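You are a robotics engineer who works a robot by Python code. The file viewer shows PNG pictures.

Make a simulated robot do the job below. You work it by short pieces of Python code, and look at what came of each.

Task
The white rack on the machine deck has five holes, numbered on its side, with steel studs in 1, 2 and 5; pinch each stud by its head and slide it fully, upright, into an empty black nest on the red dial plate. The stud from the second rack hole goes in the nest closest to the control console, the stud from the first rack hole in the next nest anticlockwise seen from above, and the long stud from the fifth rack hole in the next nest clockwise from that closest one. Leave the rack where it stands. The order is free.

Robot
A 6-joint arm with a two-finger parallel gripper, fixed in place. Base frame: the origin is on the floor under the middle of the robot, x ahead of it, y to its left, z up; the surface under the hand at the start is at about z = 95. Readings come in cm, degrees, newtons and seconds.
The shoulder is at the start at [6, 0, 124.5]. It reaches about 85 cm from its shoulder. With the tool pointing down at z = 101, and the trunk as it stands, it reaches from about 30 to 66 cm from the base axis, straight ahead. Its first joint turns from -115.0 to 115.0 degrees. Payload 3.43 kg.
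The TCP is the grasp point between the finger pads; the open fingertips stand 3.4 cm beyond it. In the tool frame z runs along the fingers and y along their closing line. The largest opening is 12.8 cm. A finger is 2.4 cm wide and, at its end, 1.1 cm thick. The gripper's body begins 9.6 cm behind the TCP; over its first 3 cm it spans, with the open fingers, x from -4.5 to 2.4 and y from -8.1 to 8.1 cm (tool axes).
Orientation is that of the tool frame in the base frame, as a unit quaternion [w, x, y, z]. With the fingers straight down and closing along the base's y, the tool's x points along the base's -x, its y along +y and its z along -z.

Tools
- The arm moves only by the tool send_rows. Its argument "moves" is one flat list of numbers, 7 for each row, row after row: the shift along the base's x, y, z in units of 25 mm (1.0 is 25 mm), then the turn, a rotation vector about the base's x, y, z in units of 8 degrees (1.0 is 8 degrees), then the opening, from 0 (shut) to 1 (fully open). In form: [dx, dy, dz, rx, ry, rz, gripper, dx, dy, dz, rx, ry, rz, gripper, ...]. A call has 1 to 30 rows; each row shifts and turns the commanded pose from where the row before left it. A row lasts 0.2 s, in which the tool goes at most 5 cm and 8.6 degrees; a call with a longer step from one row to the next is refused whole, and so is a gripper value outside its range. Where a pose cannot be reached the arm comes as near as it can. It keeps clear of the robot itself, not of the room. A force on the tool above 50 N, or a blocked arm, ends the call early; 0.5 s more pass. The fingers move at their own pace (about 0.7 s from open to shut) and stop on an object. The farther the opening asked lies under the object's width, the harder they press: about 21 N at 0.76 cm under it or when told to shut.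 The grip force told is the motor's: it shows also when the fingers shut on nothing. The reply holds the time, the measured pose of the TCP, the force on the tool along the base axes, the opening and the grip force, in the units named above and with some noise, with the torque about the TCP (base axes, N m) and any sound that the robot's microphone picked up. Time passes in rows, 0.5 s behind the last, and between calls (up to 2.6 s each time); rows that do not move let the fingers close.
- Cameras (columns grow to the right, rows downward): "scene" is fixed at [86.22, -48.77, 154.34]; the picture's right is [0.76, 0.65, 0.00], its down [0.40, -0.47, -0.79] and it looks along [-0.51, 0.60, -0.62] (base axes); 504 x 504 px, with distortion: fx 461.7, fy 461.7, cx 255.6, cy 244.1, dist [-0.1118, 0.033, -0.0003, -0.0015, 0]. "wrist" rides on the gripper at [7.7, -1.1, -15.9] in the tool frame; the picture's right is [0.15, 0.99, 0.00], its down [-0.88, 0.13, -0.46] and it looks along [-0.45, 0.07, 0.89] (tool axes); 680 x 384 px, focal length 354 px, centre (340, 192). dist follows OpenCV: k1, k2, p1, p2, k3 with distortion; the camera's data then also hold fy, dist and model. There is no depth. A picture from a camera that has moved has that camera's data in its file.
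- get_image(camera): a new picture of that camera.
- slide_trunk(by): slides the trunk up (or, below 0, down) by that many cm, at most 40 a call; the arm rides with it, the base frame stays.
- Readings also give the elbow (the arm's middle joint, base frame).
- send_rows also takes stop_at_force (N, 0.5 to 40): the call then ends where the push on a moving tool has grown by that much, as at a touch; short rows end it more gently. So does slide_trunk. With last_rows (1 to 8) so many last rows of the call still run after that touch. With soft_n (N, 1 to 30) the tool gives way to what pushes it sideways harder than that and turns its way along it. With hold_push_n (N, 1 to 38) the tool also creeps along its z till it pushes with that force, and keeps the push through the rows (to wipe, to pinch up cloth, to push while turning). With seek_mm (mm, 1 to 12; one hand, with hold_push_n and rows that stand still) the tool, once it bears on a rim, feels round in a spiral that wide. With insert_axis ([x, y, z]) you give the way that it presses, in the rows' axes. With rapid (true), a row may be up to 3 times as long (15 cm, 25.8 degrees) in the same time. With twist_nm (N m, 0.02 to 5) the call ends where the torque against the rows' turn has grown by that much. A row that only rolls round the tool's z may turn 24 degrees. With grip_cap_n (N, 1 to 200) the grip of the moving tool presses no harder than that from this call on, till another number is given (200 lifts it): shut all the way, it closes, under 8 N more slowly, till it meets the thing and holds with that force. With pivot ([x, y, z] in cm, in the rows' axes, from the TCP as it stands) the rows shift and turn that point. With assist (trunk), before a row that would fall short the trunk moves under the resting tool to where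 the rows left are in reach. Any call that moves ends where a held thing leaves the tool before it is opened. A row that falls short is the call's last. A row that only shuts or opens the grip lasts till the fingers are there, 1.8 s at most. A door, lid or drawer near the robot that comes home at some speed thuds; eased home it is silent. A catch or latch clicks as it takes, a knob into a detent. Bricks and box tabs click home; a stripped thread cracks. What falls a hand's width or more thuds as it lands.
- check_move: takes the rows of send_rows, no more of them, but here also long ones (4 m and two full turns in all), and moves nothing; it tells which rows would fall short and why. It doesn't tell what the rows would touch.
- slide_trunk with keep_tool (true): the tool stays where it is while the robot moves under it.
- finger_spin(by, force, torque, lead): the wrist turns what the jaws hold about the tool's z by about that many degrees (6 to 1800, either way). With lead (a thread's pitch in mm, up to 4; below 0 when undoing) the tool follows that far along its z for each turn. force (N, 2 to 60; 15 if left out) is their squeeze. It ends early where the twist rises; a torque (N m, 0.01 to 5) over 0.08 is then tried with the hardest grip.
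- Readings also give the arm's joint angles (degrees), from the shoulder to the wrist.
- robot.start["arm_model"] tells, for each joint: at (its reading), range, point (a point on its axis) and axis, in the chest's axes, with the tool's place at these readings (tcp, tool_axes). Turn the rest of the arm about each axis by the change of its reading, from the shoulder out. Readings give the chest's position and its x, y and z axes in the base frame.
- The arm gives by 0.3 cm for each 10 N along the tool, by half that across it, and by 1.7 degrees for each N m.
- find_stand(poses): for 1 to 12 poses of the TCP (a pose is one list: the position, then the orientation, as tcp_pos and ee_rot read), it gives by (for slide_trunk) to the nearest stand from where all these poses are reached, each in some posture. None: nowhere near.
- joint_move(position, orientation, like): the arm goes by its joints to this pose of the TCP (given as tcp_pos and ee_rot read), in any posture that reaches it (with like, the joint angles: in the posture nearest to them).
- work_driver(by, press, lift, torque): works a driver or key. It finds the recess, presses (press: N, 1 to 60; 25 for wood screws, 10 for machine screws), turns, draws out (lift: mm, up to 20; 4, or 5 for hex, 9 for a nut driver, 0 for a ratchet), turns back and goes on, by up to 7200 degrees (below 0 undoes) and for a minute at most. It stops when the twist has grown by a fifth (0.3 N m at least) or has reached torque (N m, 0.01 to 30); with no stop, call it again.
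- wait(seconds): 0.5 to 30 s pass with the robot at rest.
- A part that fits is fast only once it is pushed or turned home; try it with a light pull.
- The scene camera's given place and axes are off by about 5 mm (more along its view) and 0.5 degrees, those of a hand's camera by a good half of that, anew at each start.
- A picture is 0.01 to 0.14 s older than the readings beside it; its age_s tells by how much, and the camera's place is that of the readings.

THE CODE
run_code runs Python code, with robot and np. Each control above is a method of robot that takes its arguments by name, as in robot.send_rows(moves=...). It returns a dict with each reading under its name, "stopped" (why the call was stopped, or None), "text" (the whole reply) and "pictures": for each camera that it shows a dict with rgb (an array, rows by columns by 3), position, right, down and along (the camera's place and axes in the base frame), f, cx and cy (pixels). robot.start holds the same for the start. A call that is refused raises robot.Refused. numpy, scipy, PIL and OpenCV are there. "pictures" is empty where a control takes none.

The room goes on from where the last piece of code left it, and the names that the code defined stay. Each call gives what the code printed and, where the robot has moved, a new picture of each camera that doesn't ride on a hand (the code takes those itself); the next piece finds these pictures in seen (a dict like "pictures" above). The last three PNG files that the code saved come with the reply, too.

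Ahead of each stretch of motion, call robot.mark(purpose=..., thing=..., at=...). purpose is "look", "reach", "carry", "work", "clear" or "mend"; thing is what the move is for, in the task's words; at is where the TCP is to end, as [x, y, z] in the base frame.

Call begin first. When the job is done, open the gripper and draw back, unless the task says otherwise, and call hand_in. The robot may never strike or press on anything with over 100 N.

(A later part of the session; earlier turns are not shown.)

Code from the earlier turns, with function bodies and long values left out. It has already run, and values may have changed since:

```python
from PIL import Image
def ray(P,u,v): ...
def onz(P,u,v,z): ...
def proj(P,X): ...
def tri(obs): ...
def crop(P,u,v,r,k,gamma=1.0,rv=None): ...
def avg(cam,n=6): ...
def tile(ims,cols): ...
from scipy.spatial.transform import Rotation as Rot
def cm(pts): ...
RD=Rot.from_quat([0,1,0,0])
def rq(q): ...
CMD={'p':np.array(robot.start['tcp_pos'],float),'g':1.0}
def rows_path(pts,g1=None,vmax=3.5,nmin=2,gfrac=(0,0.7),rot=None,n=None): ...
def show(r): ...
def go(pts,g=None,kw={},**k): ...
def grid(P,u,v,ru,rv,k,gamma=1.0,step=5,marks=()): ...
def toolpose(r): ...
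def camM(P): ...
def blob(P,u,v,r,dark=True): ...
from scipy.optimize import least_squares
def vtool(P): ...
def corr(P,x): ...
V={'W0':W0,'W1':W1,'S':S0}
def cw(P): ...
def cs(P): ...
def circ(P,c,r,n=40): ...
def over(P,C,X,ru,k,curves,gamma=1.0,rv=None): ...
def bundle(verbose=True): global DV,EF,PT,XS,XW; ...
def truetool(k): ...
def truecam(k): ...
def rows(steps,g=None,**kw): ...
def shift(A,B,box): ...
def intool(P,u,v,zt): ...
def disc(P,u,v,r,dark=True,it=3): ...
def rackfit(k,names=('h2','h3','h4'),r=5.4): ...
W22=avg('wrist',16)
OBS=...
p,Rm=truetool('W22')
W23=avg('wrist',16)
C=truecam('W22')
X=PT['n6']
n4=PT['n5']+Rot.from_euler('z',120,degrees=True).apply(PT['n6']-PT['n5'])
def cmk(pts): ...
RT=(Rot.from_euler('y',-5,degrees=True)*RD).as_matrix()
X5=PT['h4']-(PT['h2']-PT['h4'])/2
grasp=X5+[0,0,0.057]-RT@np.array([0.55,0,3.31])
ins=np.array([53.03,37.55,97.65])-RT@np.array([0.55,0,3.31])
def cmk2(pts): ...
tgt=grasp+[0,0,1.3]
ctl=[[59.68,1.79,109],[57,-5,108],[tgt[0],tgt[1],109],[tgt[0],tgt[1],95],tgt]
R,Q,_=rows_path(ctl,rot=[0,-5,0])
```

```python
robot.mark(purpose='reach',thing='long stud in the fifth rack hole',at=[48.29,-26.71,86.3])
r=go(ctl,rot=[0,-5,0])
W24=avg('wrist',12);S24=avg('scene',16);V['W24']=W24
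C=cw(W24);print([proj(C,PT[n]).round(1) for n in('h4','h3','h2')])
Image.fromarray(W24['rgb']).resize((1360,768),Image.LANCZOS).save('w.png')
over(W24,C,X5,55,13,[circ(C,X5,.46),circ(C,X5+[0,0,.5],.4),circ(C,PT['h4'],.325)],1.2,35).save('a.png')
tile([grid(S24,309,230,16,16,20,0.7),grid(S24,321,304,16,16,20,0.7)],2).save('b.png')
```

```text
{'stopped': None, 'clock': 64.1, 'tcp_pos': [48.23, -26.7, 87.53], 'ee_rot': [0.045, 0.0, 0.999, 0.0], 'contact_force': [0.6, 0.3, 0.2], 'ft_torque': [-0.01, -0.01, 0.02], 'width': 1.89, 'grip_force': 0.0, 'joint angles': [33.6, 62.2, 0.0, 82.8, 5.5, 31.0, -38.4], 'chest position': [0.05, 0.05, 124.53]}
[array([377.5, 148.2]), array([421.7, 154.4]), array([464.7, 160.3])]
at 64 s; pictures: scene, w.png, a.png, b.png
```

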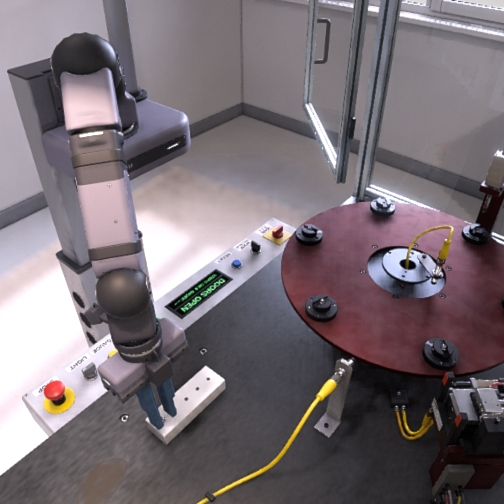

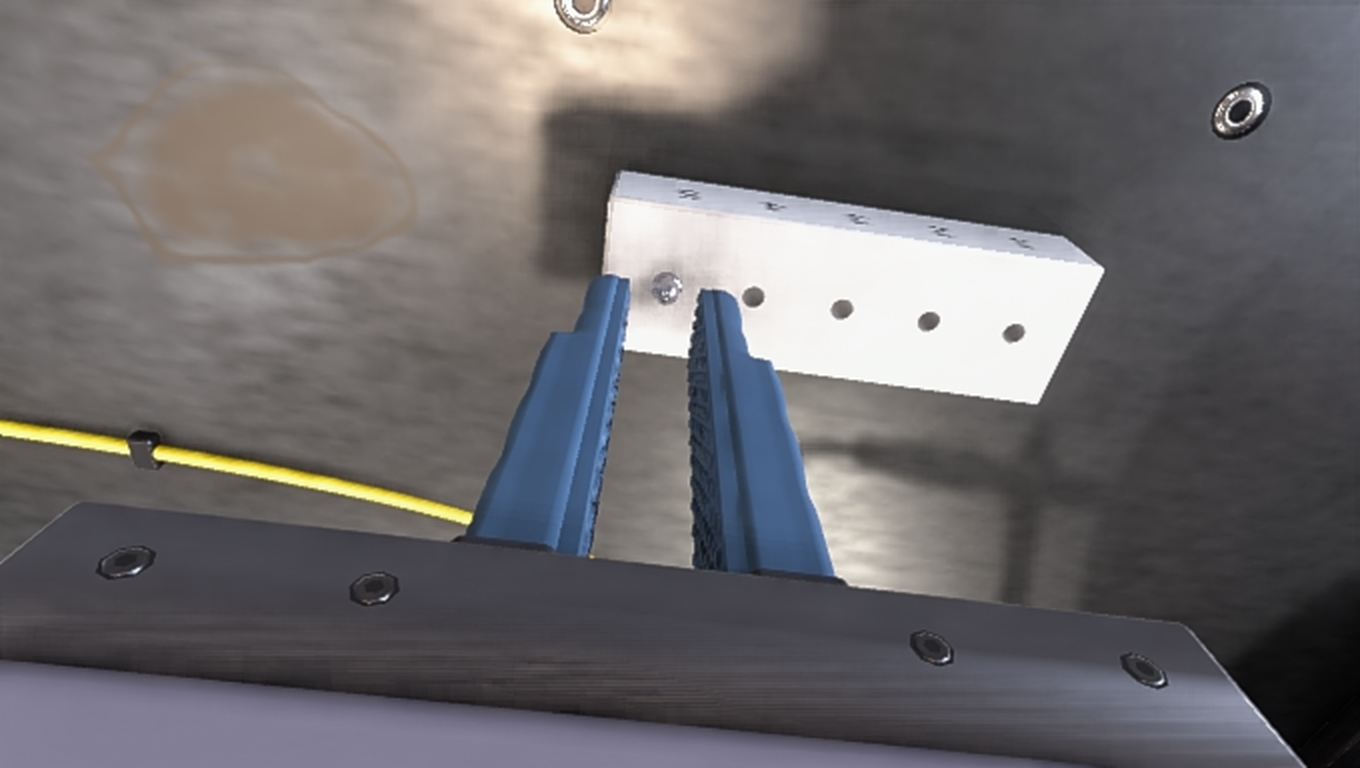

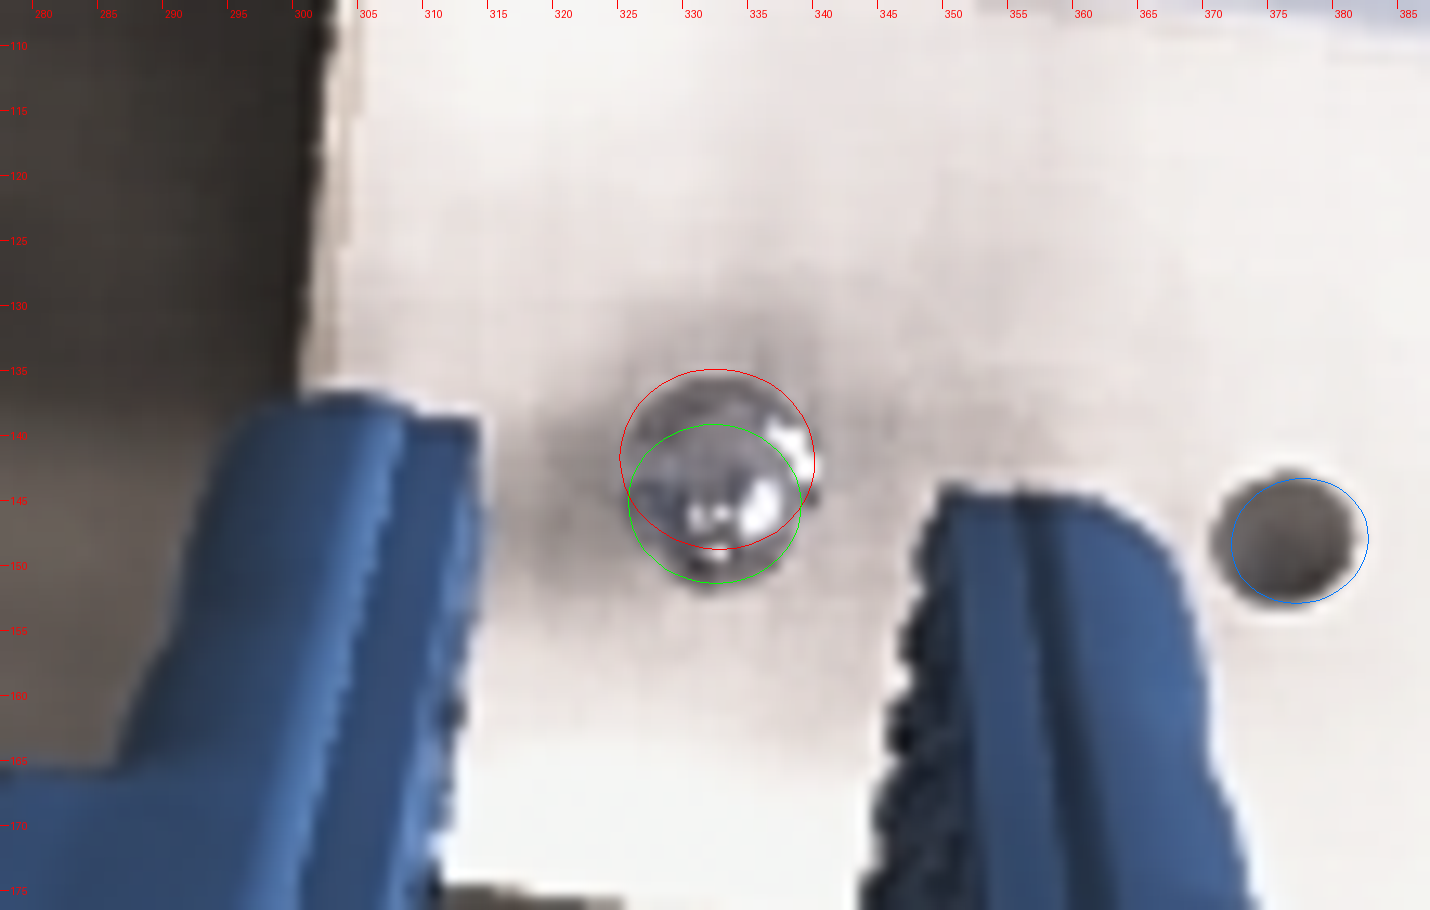

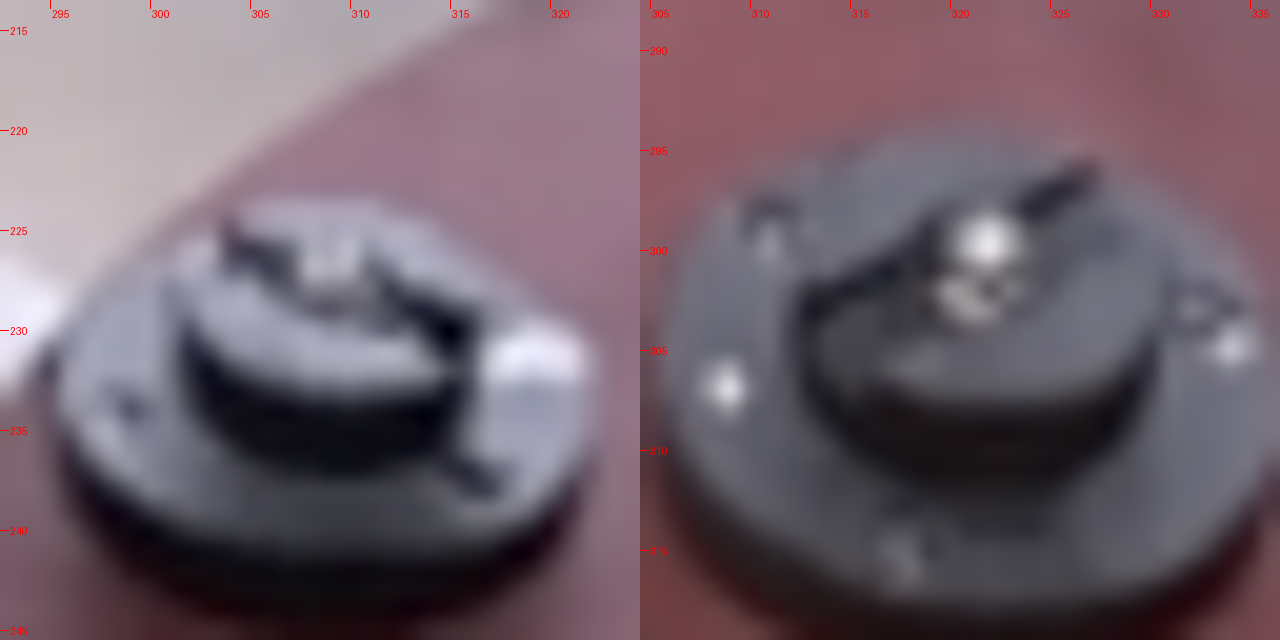

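```python
V.pop('W24')
p,Rm=vtool(W24);C=cw(W24);zr=PT['h4'][2]
H=np.array([onz(C,*disc(W24,u,v,5.2,it=5)[0],zr) for u,v in[(376.3,148),(421,154.5),(464,160.3),(506.7,166.2)]]);print(H.round(3),np.diff(H[:,1]))
X=onz(C,332.9,142.4,zr);print('stud',X,'tool',p)
d=X+[0,0,0.057]-(p+Rm@[0.55,0,3.38]);print(d)
CMD['p']=p.copy()
r=rows([(d[0]/2,d[1]/2,-.3),(d[0]/2,d[1]/2,-.35),(0,0,-.25),(0,0,-.12)]+[(0,0,-.08)]*9,stop_at_force=2.5)
W25=avg('wrist',8);p,Rm=vtool(W25);C=cw(W25);X=p+Rm@[0.55,0,3.42]
over(W25,C,X,36,20,[circ(C,X,.46),circ(C,X+[0,0,.5],.4)],1.0,26).save('a.png')
```

```text
[[ 48.035 -23.985  82.88 ]
 [ 48.02  -21.178  82.88 ]
 [ 48.012 -18.376  82.88 ]
 [ 48.002 -15.58   82.88 ]] [2.8070427  2.80174234 2.79575414]
stud [ 48.05851931 -26.6893369   82.88016654] tool [ 48.32238654 -26.7876792   87.62229084]
[-0.01014582  0.09357952 -1.27008364]
{'stopped': "stopped in row 10: the force on the tool changed by as much as was asked; the commanded pose now lies on the row's line, as far along as the tool got", 'clock': 66.5, 'tcp_pos': [48.31, -26.52, 86.31], 'ee_rot': [0.044, 0.0, 0.999, 0.0], 'contact_force': [1.1, -0.4, 0.6], 'ft_torque': [-0.04, 0.04, -0.02], 'width': 1.89, 'grip_force': 0.1, 'joint angles': [33.5, 63.8, 0.0, 82.3, 5.7, 29.9, -38.4], 'chest position': [0.04, 0.06, 124.53]}
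clock: 66.5
tcp_pos: [48.31, -26.52, 86.31]
ee_rot: [0.044, 0.0, 0.999, 0.0]
contact_force: [1.1, -0.4, 0.6]
ft_torque: [-0.04, 0.04, -0.02]
width: 1.89
grip_force: 0.1
joint angles: [33.5, 63.8, 0.0, 82.3, 5.7, 29.9, -38.4]
elbow: [29.57, -15.48, 134.43]
joints allow a turn about the tool's z of: [210.0, -130.0]
trunk travel left (down, up): [-92.5, 6.5]
chest position: [0.04, 0.06, 124.53]
chest axes: [[1.0, 0.0, 0.0001], [0.0, 1.0, -0.0001], [-0.0001, 0.0001, 1.0]]
stopped in row 10: the force on the tool changed by as much as was asked; the commanded pose now lies on the row's line, as far along as the tool got
at 67 s; pictures: scene, a.png
```

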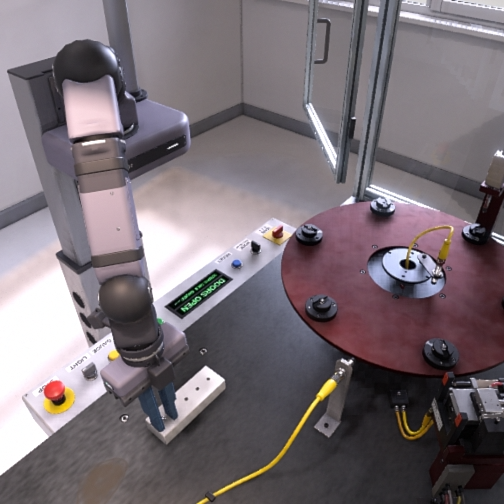

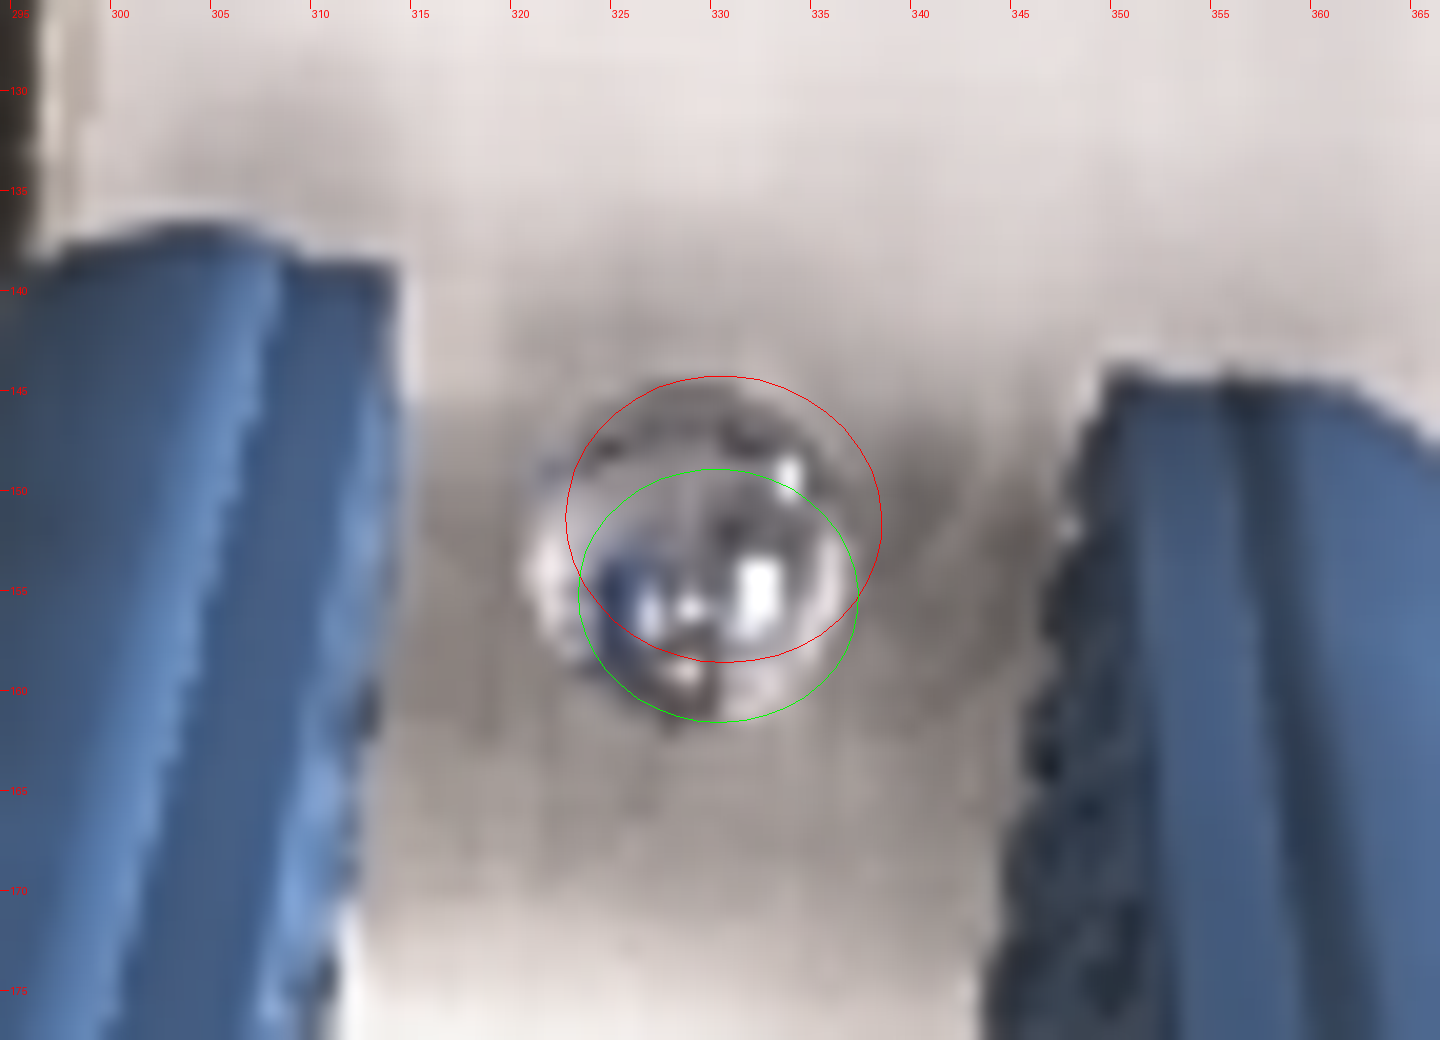

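```python
CMD['p']=p.copy()
r=rows([(0,-0.08,0)])
r=rows([(0,0,0,0.0)])
W26=avg('wrist',8);C=cw(W26);p,Rm=vtool(W26);X=p+Rm@[0.55,0,3.42]
over(W26,C,X,36,20,[circ(C,X,.46)],1.0,26).save('a.png')
if r['grip_force']>18 and 0.7<r['width']<0.9:
    robot.mark(purpose='carry',thing='long stud from the fifth rack hole',at=[53.29,37.55,101])
    r=rows([(0,0,d) for d in(.1,.2,.35,.5,.65,.8,.9,.8,.5,.2)])
    W27=avg('wrist',12);S27=avg('scene',16);grid(W27,330,145,36,26,20,1.0).save('b.png')
    grid(S27,160,410,22,22,22).save('c.png')
```

```text
{'stopped': None, 'clock': 66.9, 'tcp_pos': [48.26, -26.48, 86.27], 'ee_rot': [0.045, 0.0, 0.999, 0.0], 'contact_force': [-0.5, 0.5, 0.2], 'ft_torque': [-0.01, 0.04, 0.03], 'width': 1.89, 'grip_force': 0.1, 'joint angles': [33.5, 63.9, 0.0, 82.0, 5.6, 30.0, -38.4], 'chest position': [0.05, 0.05, 124.53]}
{'stopped': None, 'clock': 67.5, 'tcp_pos': [48.25, -26.49, 86.27], 'ee_rot': [0.044, 0.0, 0.999, 0.0], 'contact_force': [-0.5, -1.3, -0.6], 'ft_torque': [0.03, 0.01, 0.0], 'width': 0.78, 'grip_force': 21.2, 'joint angles': [33.5, 63.9, 0.0, 82.0, 5.6, 30.0, -38.4], 'chest position': [0.05, 0.05, 124.53]}
{'stopped': None, 'clock': 69.8, 'tcp_pos': [48.27, -26.37, 91.4], 'ee_rot': [0.045, 0.0, 0.999, 0.0], 'contact_force': [0.5, 0.3, -0.4], 'ft_torque': [0.01, 0.02, 0.0], 'width': 0.78, 'grip_force': 20.8, 'joint angles': [33.4, 56.4, 0.0, 85.6, 5.1, 33.9, -37.6], 'chest position': [0.05, 0.05, 124.53]}
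at 70 s; pictures: scene, a.png, b.png, c.png
```

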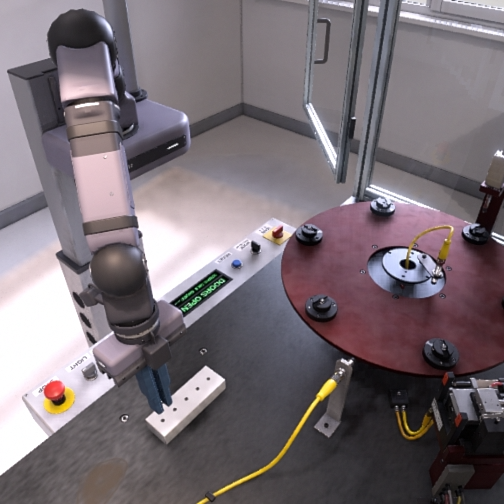

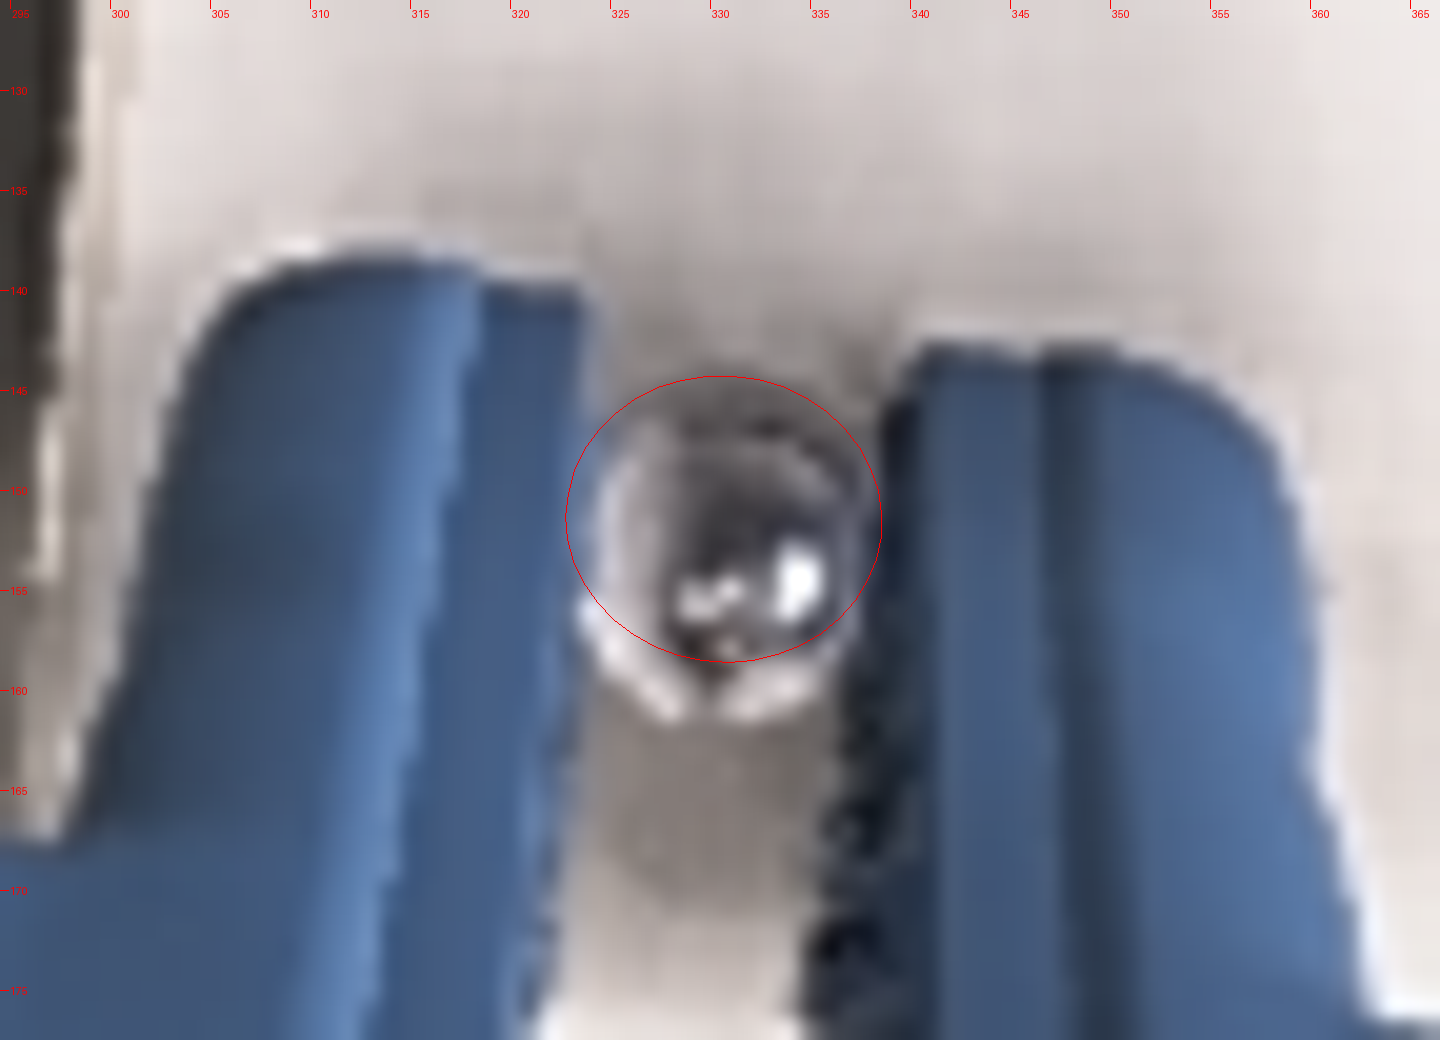

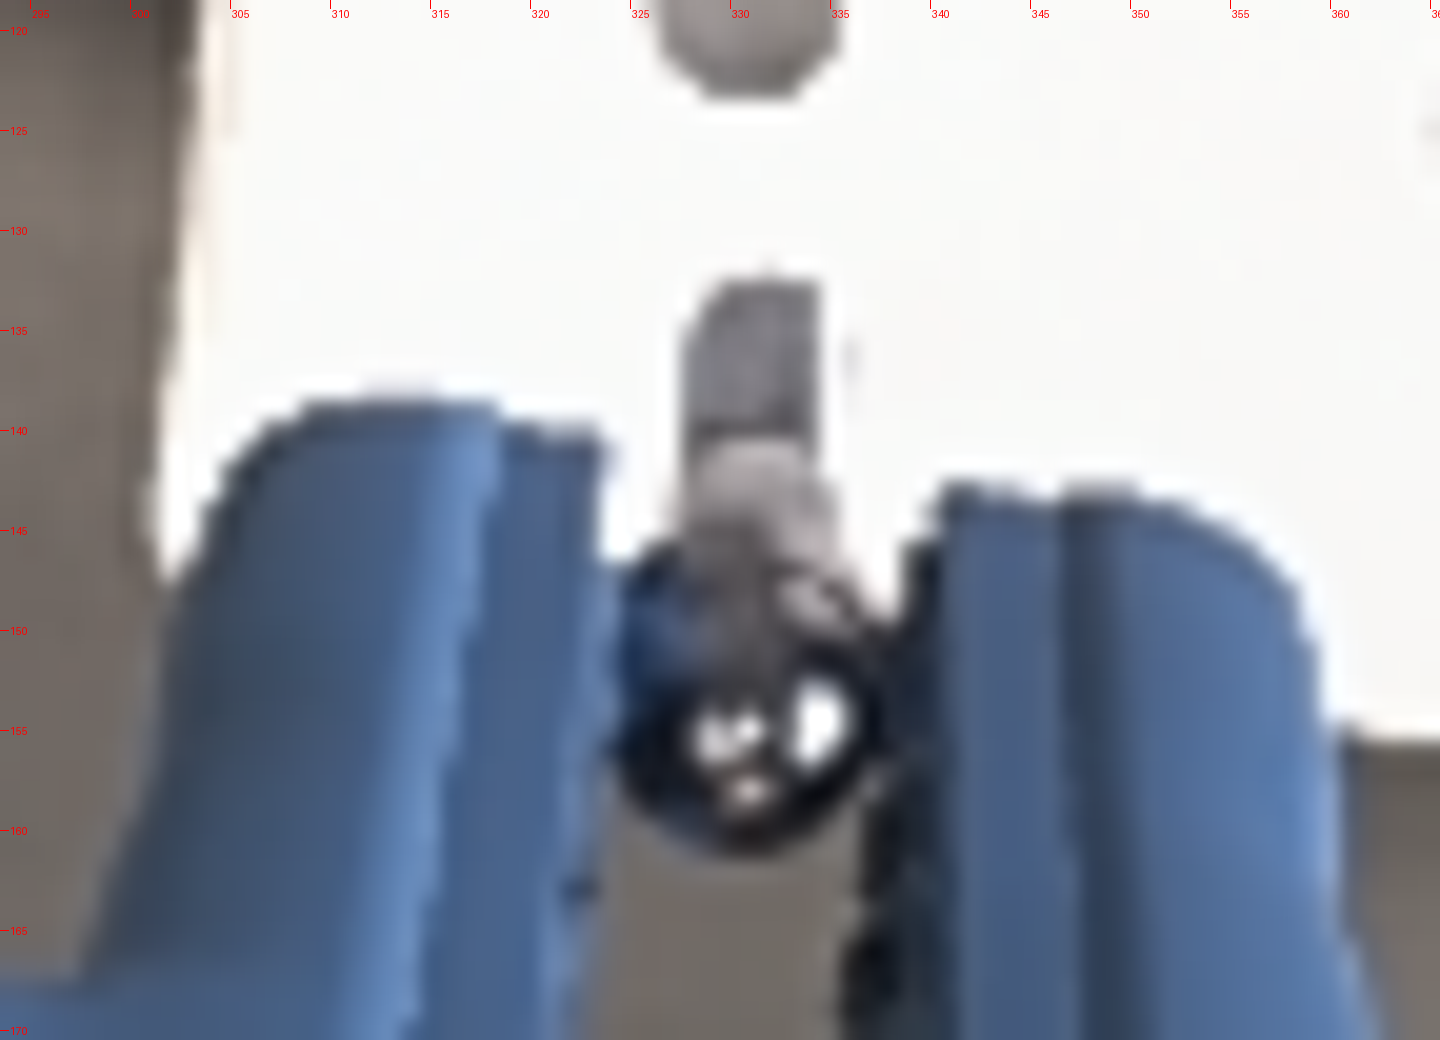

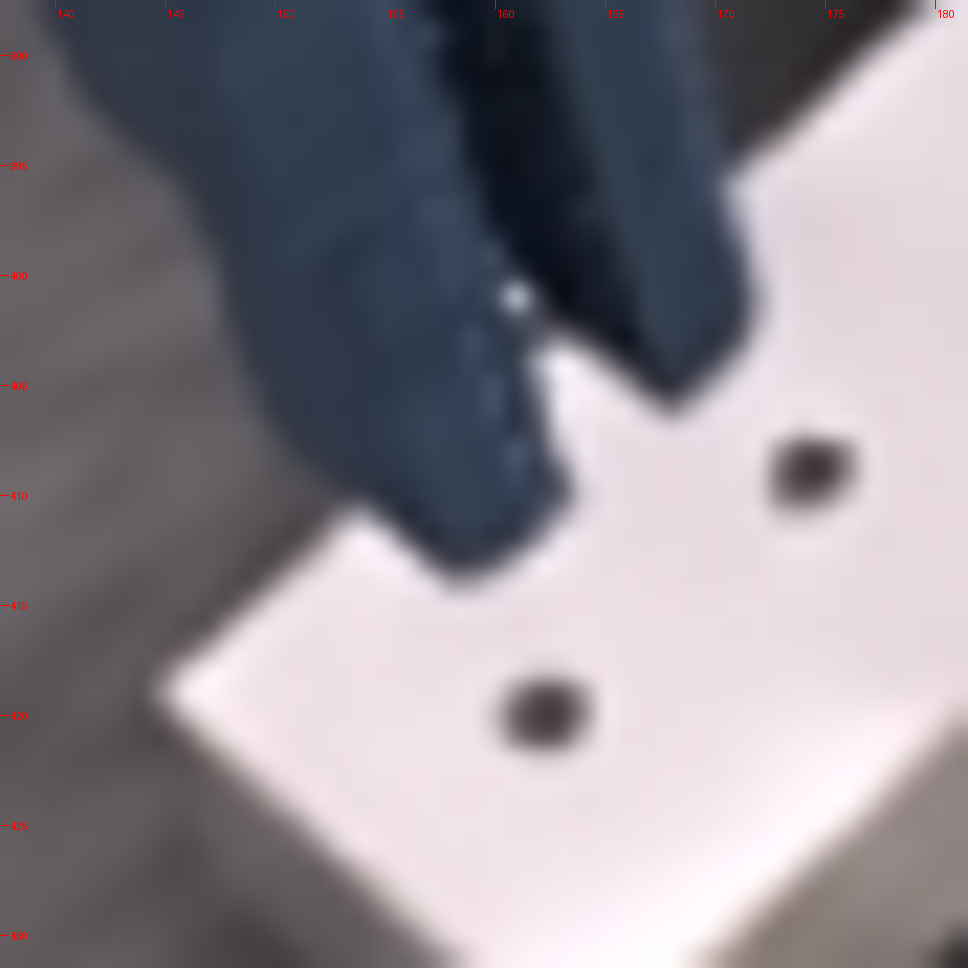

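```python
p,Rm=vtool(W27);C=cw(W27);B=p+Rm@intool(W27,330.7,151.3,3.42)
for L in(2.0,2.2,2.4,2.6): print(L,proj(C,B-[0,0,L]).round(1),np.min(np.array(circ(C,B-[0,0,L],.29))[:,1]).round(1))
tgt=np.array([53.29,37.55,106.0]);P=np.array([CMD['p'],[48.3,-26.6,110],[49,-22,110],[51,15,109],tgt])
from math import comb
t=np.linspace(0,1,600)[:,None];m=len(P)-1;Cv=sum(comb(m,i)*(1-t)**(m-i)*t**i*P[i] for i in range(m+1))
s_=np.r_[0,np.cumsum(np.linalg.norm(np.diff(Cv,axis=0),axis=1))]
v=np.minimum(1,np.minimum(np.arange(.5,30)/6,np.arange(.5,30)[::-1]/6));v=np.sin(v*np.pi/2);f_=np.r_[0,np.cumsum(v)]/v.sum()
Q=np.stack([np.interp(f_*s_[-1],s_,Cv[:,i]) for i in range(3)],1);D=np.diff(Q,axis=0);print(Q.round(1)[::2],np.linalg.norm(D,axis=1).max())
chk=robot.check_move(moves=[float(x) for d_ in D for x in list(d_/2.5)+[0,0,0,0]])['text'];print(chk)
if chk.startswith('every'):
    r=rows([tuple(d_) for d_ in D])
    W28=avg('wrist',16);print(vtool(W28)[0],Rot.from_matrix(vtool(W28)[1]@RD.as_matrix().T).as_rotvec(degrees=True))
    Image.fromarray(W28['rgb']).resize((1360,768),Image.LANCZOS).save('w.png')
    grid(W28,331,122,50,45,13,0.6).save('a.png')
```

```text
2.0 [331.8 137.5] 133.2
2.2 [331.9 136.2] 131.9
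2.4 [332. 135.] 130.7
2.6 [332.  133.7] 129.5
[[ 48.2 -26.7  91.3]
 [ 48.2 -26.7  92.8]
 [ 48.3 -26.4  97. ]
 [ 48.5 -24.8 102.3]
 [ 48.8 -20.4 106.1]
 [ 49.2 -14.8 107.8]
 [ 49.7  -8.9 108.4]
 [ 50.1  -3.  108.7]
 [ 50.5   2.9 108.6]
 [ 50.9   8.7 108.4]
 [ 51.3  14.6 108.1]
 [ 51.8  20.5 107.7]
 [ 52.3  26.4 107.2]
 [ 52.8  32.  106.7]
 [ 53.1  36.1 106.2]
 [ 53.3  37.6 106. ]] 2.951304419009298
every row is in reach
{'stopped': None, 'clock': 76.1, 'tcp_pos': [53.38, 37.69, 105.95], 'ee_rot': [0.044, 0.0, 0.999, 0.0], 'contact_force': [0.3, 0.6, -0.2], 'ft_torque': [0.0, 0.03, 0.02], 'width': 0.78, 'grip_force': 21.3, 'joint angles': [-39.9, 65.2, 0.0, 36.7, -3.3, 74.2, 40.5], 'chest position': [0.04, 0.05, 124.53]}
[ 53.32699315  37.59530188 105.97353243] [-0.04752271 -5.08142317  0.05590245]
at 76 s; pictures: scene, w.png, a.png
```

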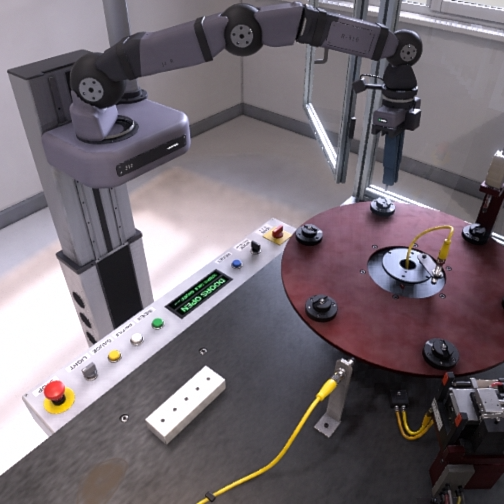

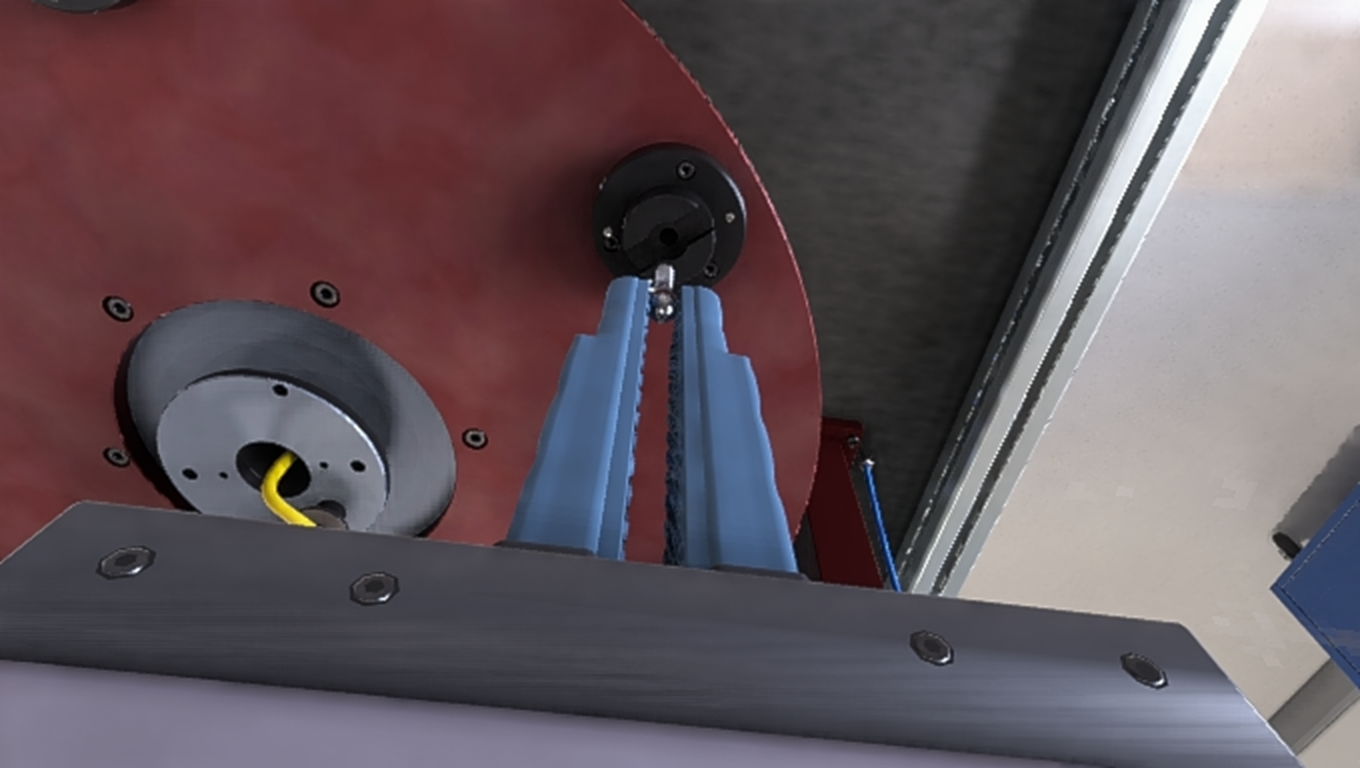

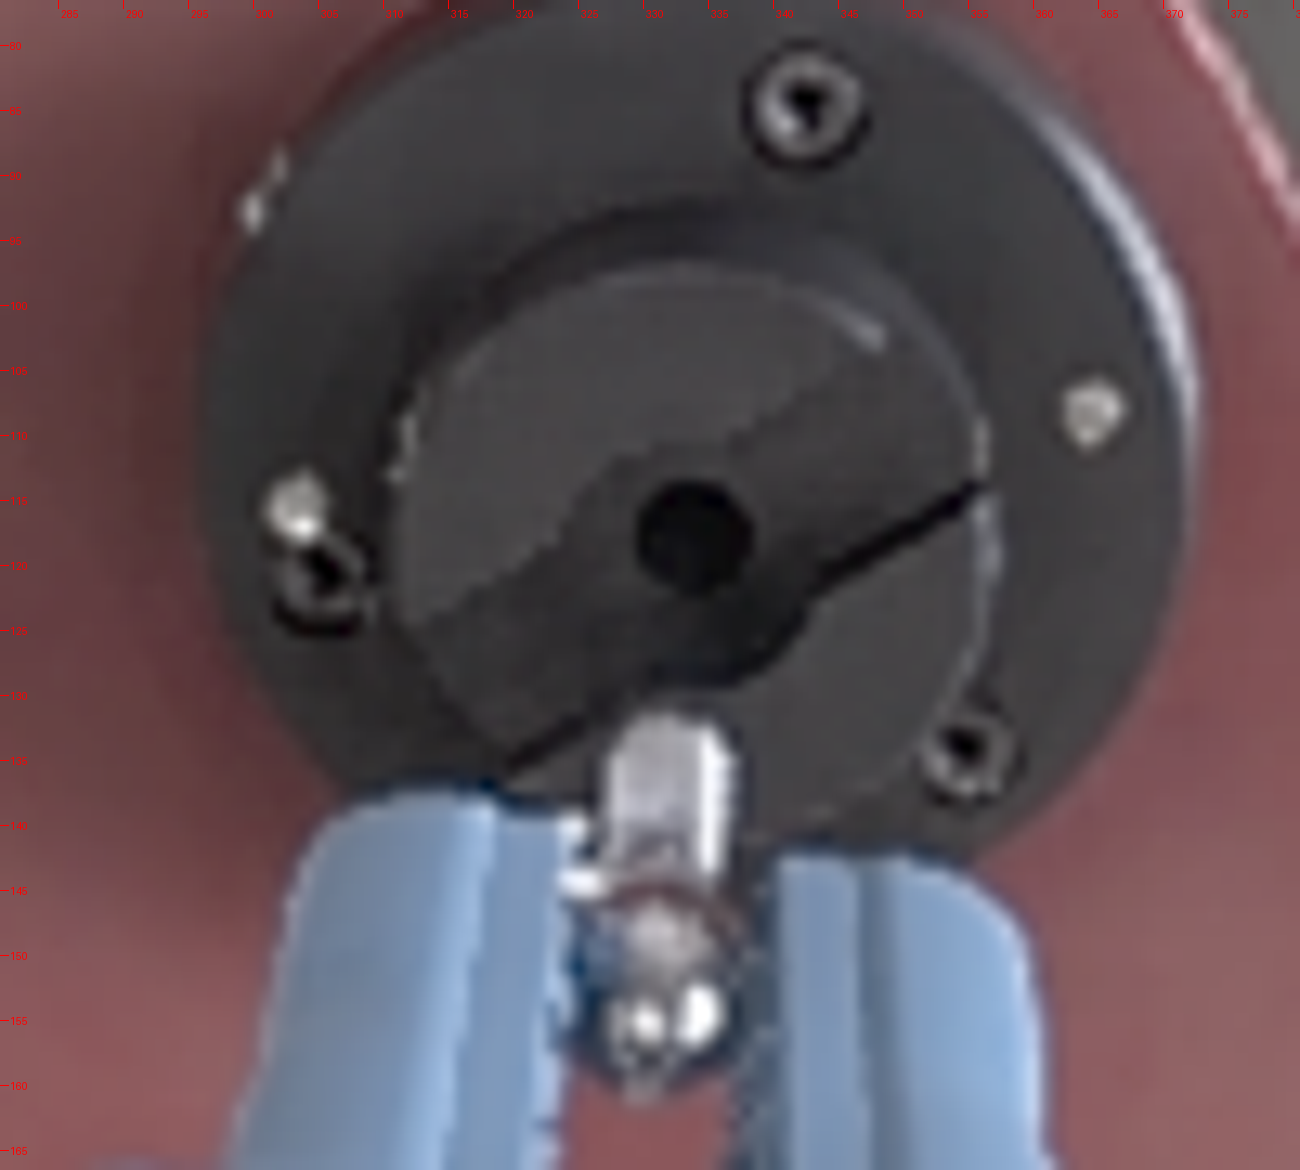

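```python
p,Rm=vtool(W28);C=cw(W28)
zh=(PT['n5'][2]+PT['n6'][2])/2;zs=np.mean([PT[n][2] for n in('n5a','n5b','n6a','n6b')]);zp=(PT['n5p'][2]+PT['n6p'][2])/2;print(zh,zs,zp)
hb,dm=disc(W28,334,117.9,4.4);print(hb,dm)
F4={'h':onz(C,*hb,zh),'a':onz(C,342.5,84.7,zs),'b':onz(C,305.3,120.8,zs),'c':onz(C,354.8,134.2,zs),'p':onz(C,364.6,108.1,zp),'q':onz(C,303.4,115.4,zp)}
print({k:v.round(3) for k,v in F4.items()},'screw centre',np.mean([F4[k] for k in'abc'],0),[np.linalg.norm((F4[k]-F4['h'])[:2]).round(3) for k in'abc'])
print('n5 radii',[np.linalg.norm((PT[k]-PT['n5'])[:2]).round(3) for k in('n5a','n5b','n5c')],[np.linalg.norm((PT[k]-PT['n6'])[:2]).round(3) for k in('n6a','n6b')])
B=p+Rm@intool(W28,330.7,151.3,3.42);T=onz(C,332.0,136.0,B[2]-2.23);print(B,T);TIP=Rm.T@(T-p)
d=F4['h']-T;print(d)
CMD['p']=p.copy()
r=go([p+[d[0],d[1],-1.5],p+d+[0,0,0.42]],vmax=0.9)
W29=avg('wrist',16);print(vtool(W29)[0],Rot.from_matrix(vtool(W29)[1]@RD.as_matrix().T).as_rotvec(degrees=True))
grid(W29,331,128,50,45,13,0.6).save('a.png')
```

```text
97.09519220122921 96.18741047487511 96.3120357687205
[334.18 118.46] 9.65
{'h': array([53.082, 37.656, 97.095]), 'a': array([50.882, 37.914, 96.187]), 'b': array([53.925, 35.586, 96.187]), 'c': array([54.417, 39.396, 96.187]), 'p': array([52.266, 39.742, 96.312]), 'q': array([53.483, 35.416, 96.312])} screw centre [53.07436133 37.63211113 96.18741047] [np.float64(2.215), np.float64(2.235), np.float64(2.193)]
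n5 radii [np.float64(2.179), np.float64(2.242), np.float64(2.256)] [np.float64(2.216), np.float64(2.22)]
[ 53.06764969  37.5890757  102.51698082] [ 53.06511444  37.59606028 100.28698082]
[ 0.0165021   0.06011263 -3.19178862]
{'stopped': None, 'clock': 77.7, 'tcp_pos': [53.34, 37.78, 103.3], 'ee_rot': [0.045, 0.0, 0.999, 0.001], 'contact_force': [-0.1, -0.7, -0.6], 'ft_torque': [0.02, -0.01, -0.03], 'width': 0.78, 'grip_force': 21.2, 'joint angles': [-39.8, 67.0, 0.0, 38.2, -3.4, 70.9, 40.7], 'chest position': [0.04, 0.05, 124.53]}
[ 53.4505345   37.66470976 103.34855363] [ 0.05524197 -5.10101549  0.13464843]
at 78 s; pictures: scene, a.png
```

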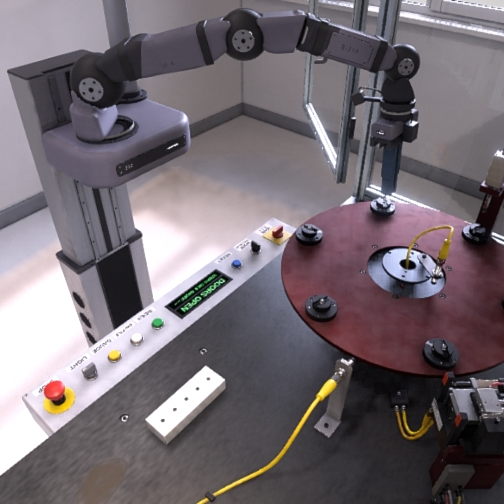

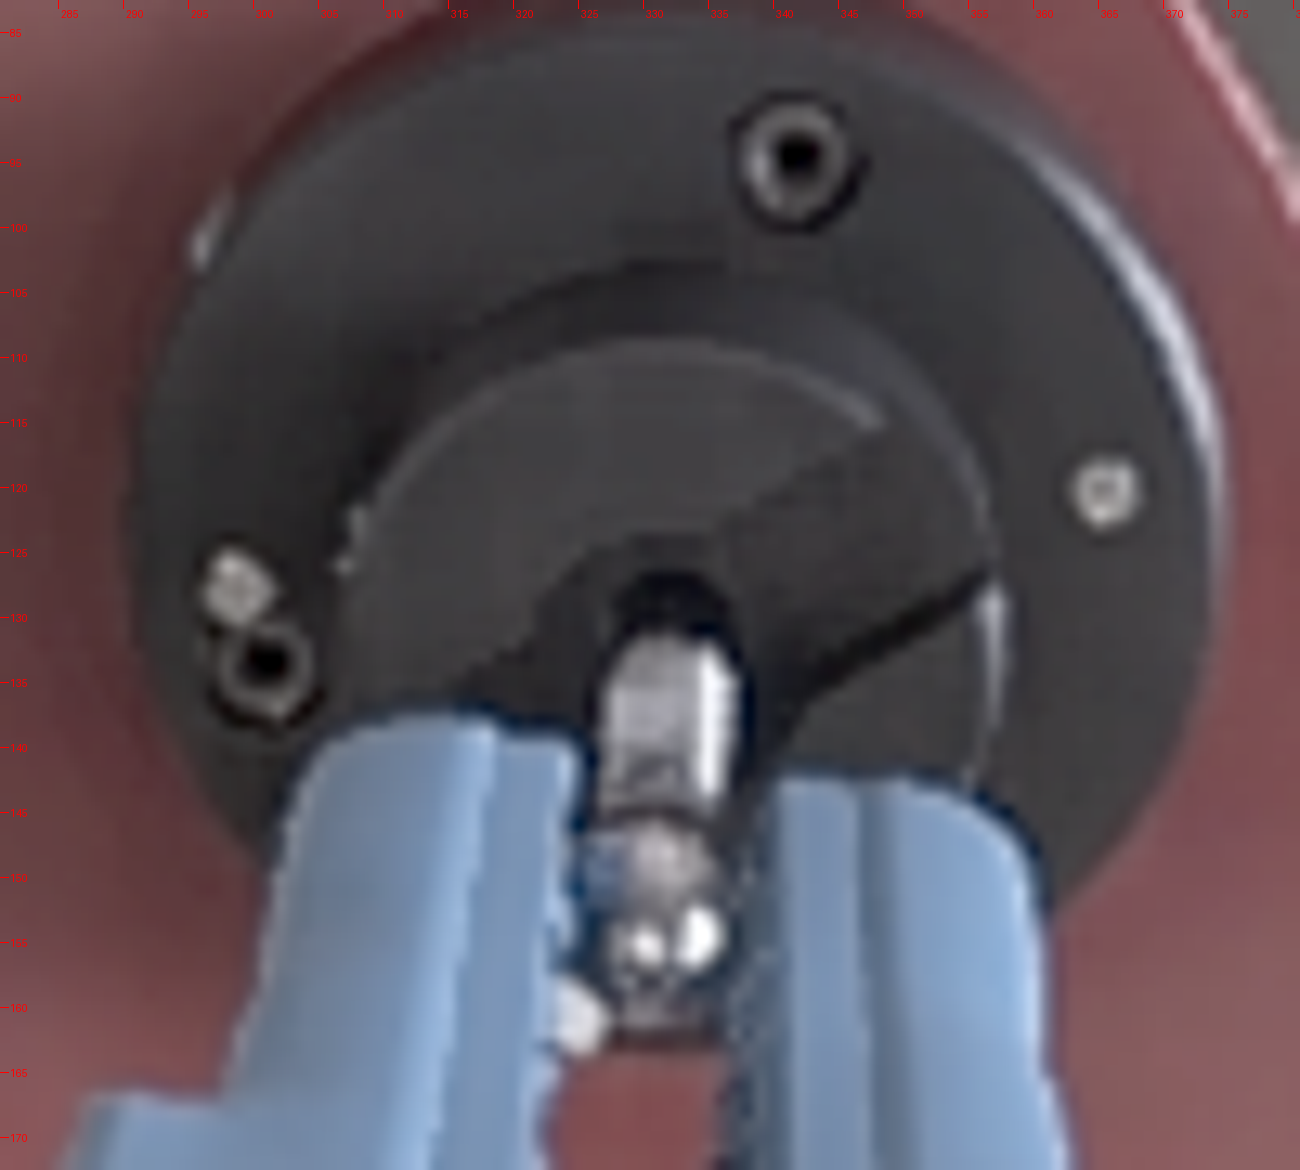

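```python
F4['h']=onz(cw(W28),334.0,117.9,zh);print(F4['h'])
def fit4(P,ob):
    def res(x):
        C=cw(corr(P,x));r=list(x[:3]/0.08)+list(x[3:]/0.1)
        for k,uv in ob.items(): r+=list((proj(C,F4[k])-uv)/0.25)
        return np.array(r)
    s=least_squares(res,np.zeros(6));Q=corr(P,s.x);print(s.fun[6:].round(1));return vtool(Q)+(cw(Q),)
p,Rm,C=fit4(W29,{'a':(341.8,94.5),'b':(301.0,133.5),'p':(365.6,120.3),'q':(298.9,127.8)})
T=p+Rm@TIP;d=F4['h']-T;print(p,'to hole',d)
over(W29,C,F4['h'],16,30,[circ(C,F4['h'],.325),circ(C,T,.29)],0.5).save('a.png')
```

```text
[53.04233602 37.63774844 97.0951922 ]
[-0.6  0.8 -0.2  0.1  1.1 -1.  -0.4 -0. ]
[ 53.40159107  37.64017475 103.36410747] to hole [-0.09709333 -0.01040089 -0.58238224]
at 78 s; pictures: a.png
```

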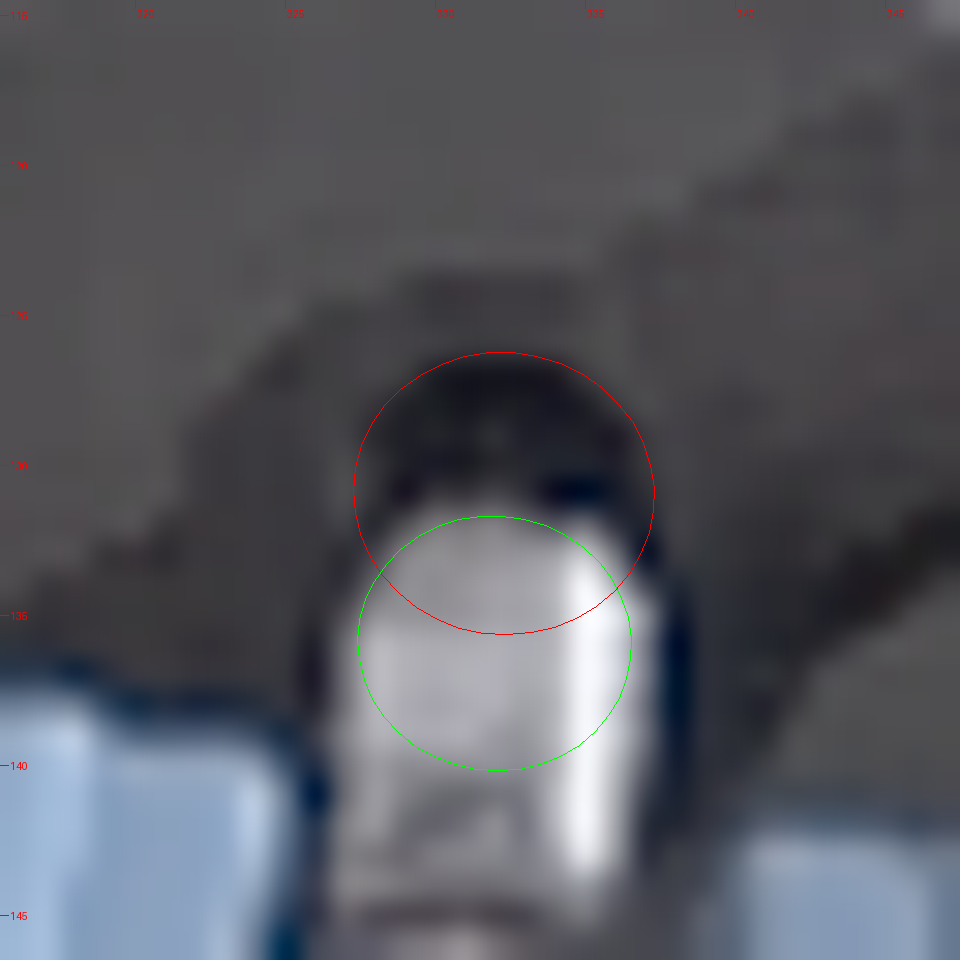

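```python
CMD['p']=p.copy()
r=rows([(-0.09,-0.01,-0.15),(0,0,-.15)]+[(0,0,-.1)]*8+[(0,0,-.15)]*6+[(0,0,-.1)]*8,stop_at_force=3.5)
W30=avg('wrist',16);print(vtool(W30)[0],Rot.from_matrix(vtool(W30)[1]@RD.as_matrix().T).as_rotvec(degrees=True))
grid(W30,331,136,50,45,13,0.6).save('a.png')
```

```text
{'stopped': "stopped in row 22: the force on the tool changed by as much as was asked; the commanded pose now lies on the row's line, as far along as the tool got", 'clock': 82.6, 'tcp_pos': [53.3, 37.81, 100.88], 'ee_rot': [0.045, 0.0, 0.999, 0.0], 'contact_force': [0.9, 1.2, 0.9], 'ft_torque': [-0.02, 0.01, -0.02], 'width': 0.78, 'grip_force': 20.9, 'joint angles': [-39.9, 68.4, 0.0, 40.0, -3.5, 67.7, 41.0], 'chest position': [0.05, 0.05, 124.53]}
clock: 82.6
tcp_pos: [53.3, 37.81, 100.88]
ee_rot: [0.045, 0.0, 0.999, 0.0]
contact_force: [0.9, 1.2, 0.9]
ft_torque: [-0.02, 0.01, -0.02]
width: 0.78
grip_force: 20.9
joint angles: [-39.9, 68.4, 0.0, 40.0, -3.5, 67.7, 41.0]
elbow: [28.32, 18.54, 132.29]
joints allow a turn about the tool's z of: [130.0, -210.0]
trunk travel left (down, up): [-92.5, 6.5]
chest position: [0.05, 0.05, 124.53]
chest axes: [[1.0, 0.0, 0.0], [0.0, 1.0, 0.0], [0.0, 0.0, 1.0]]
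stopped in row 22: the force on the tool changed by as much as was asked; the commanded pose now lies on the row's line, as far along as the tool got
[ 53.30691429  37.72507709 101.03092109] [ 0.00906513 -5.12135952  0.0860845 ]
at 83 s; pictures: scene, a.png
```

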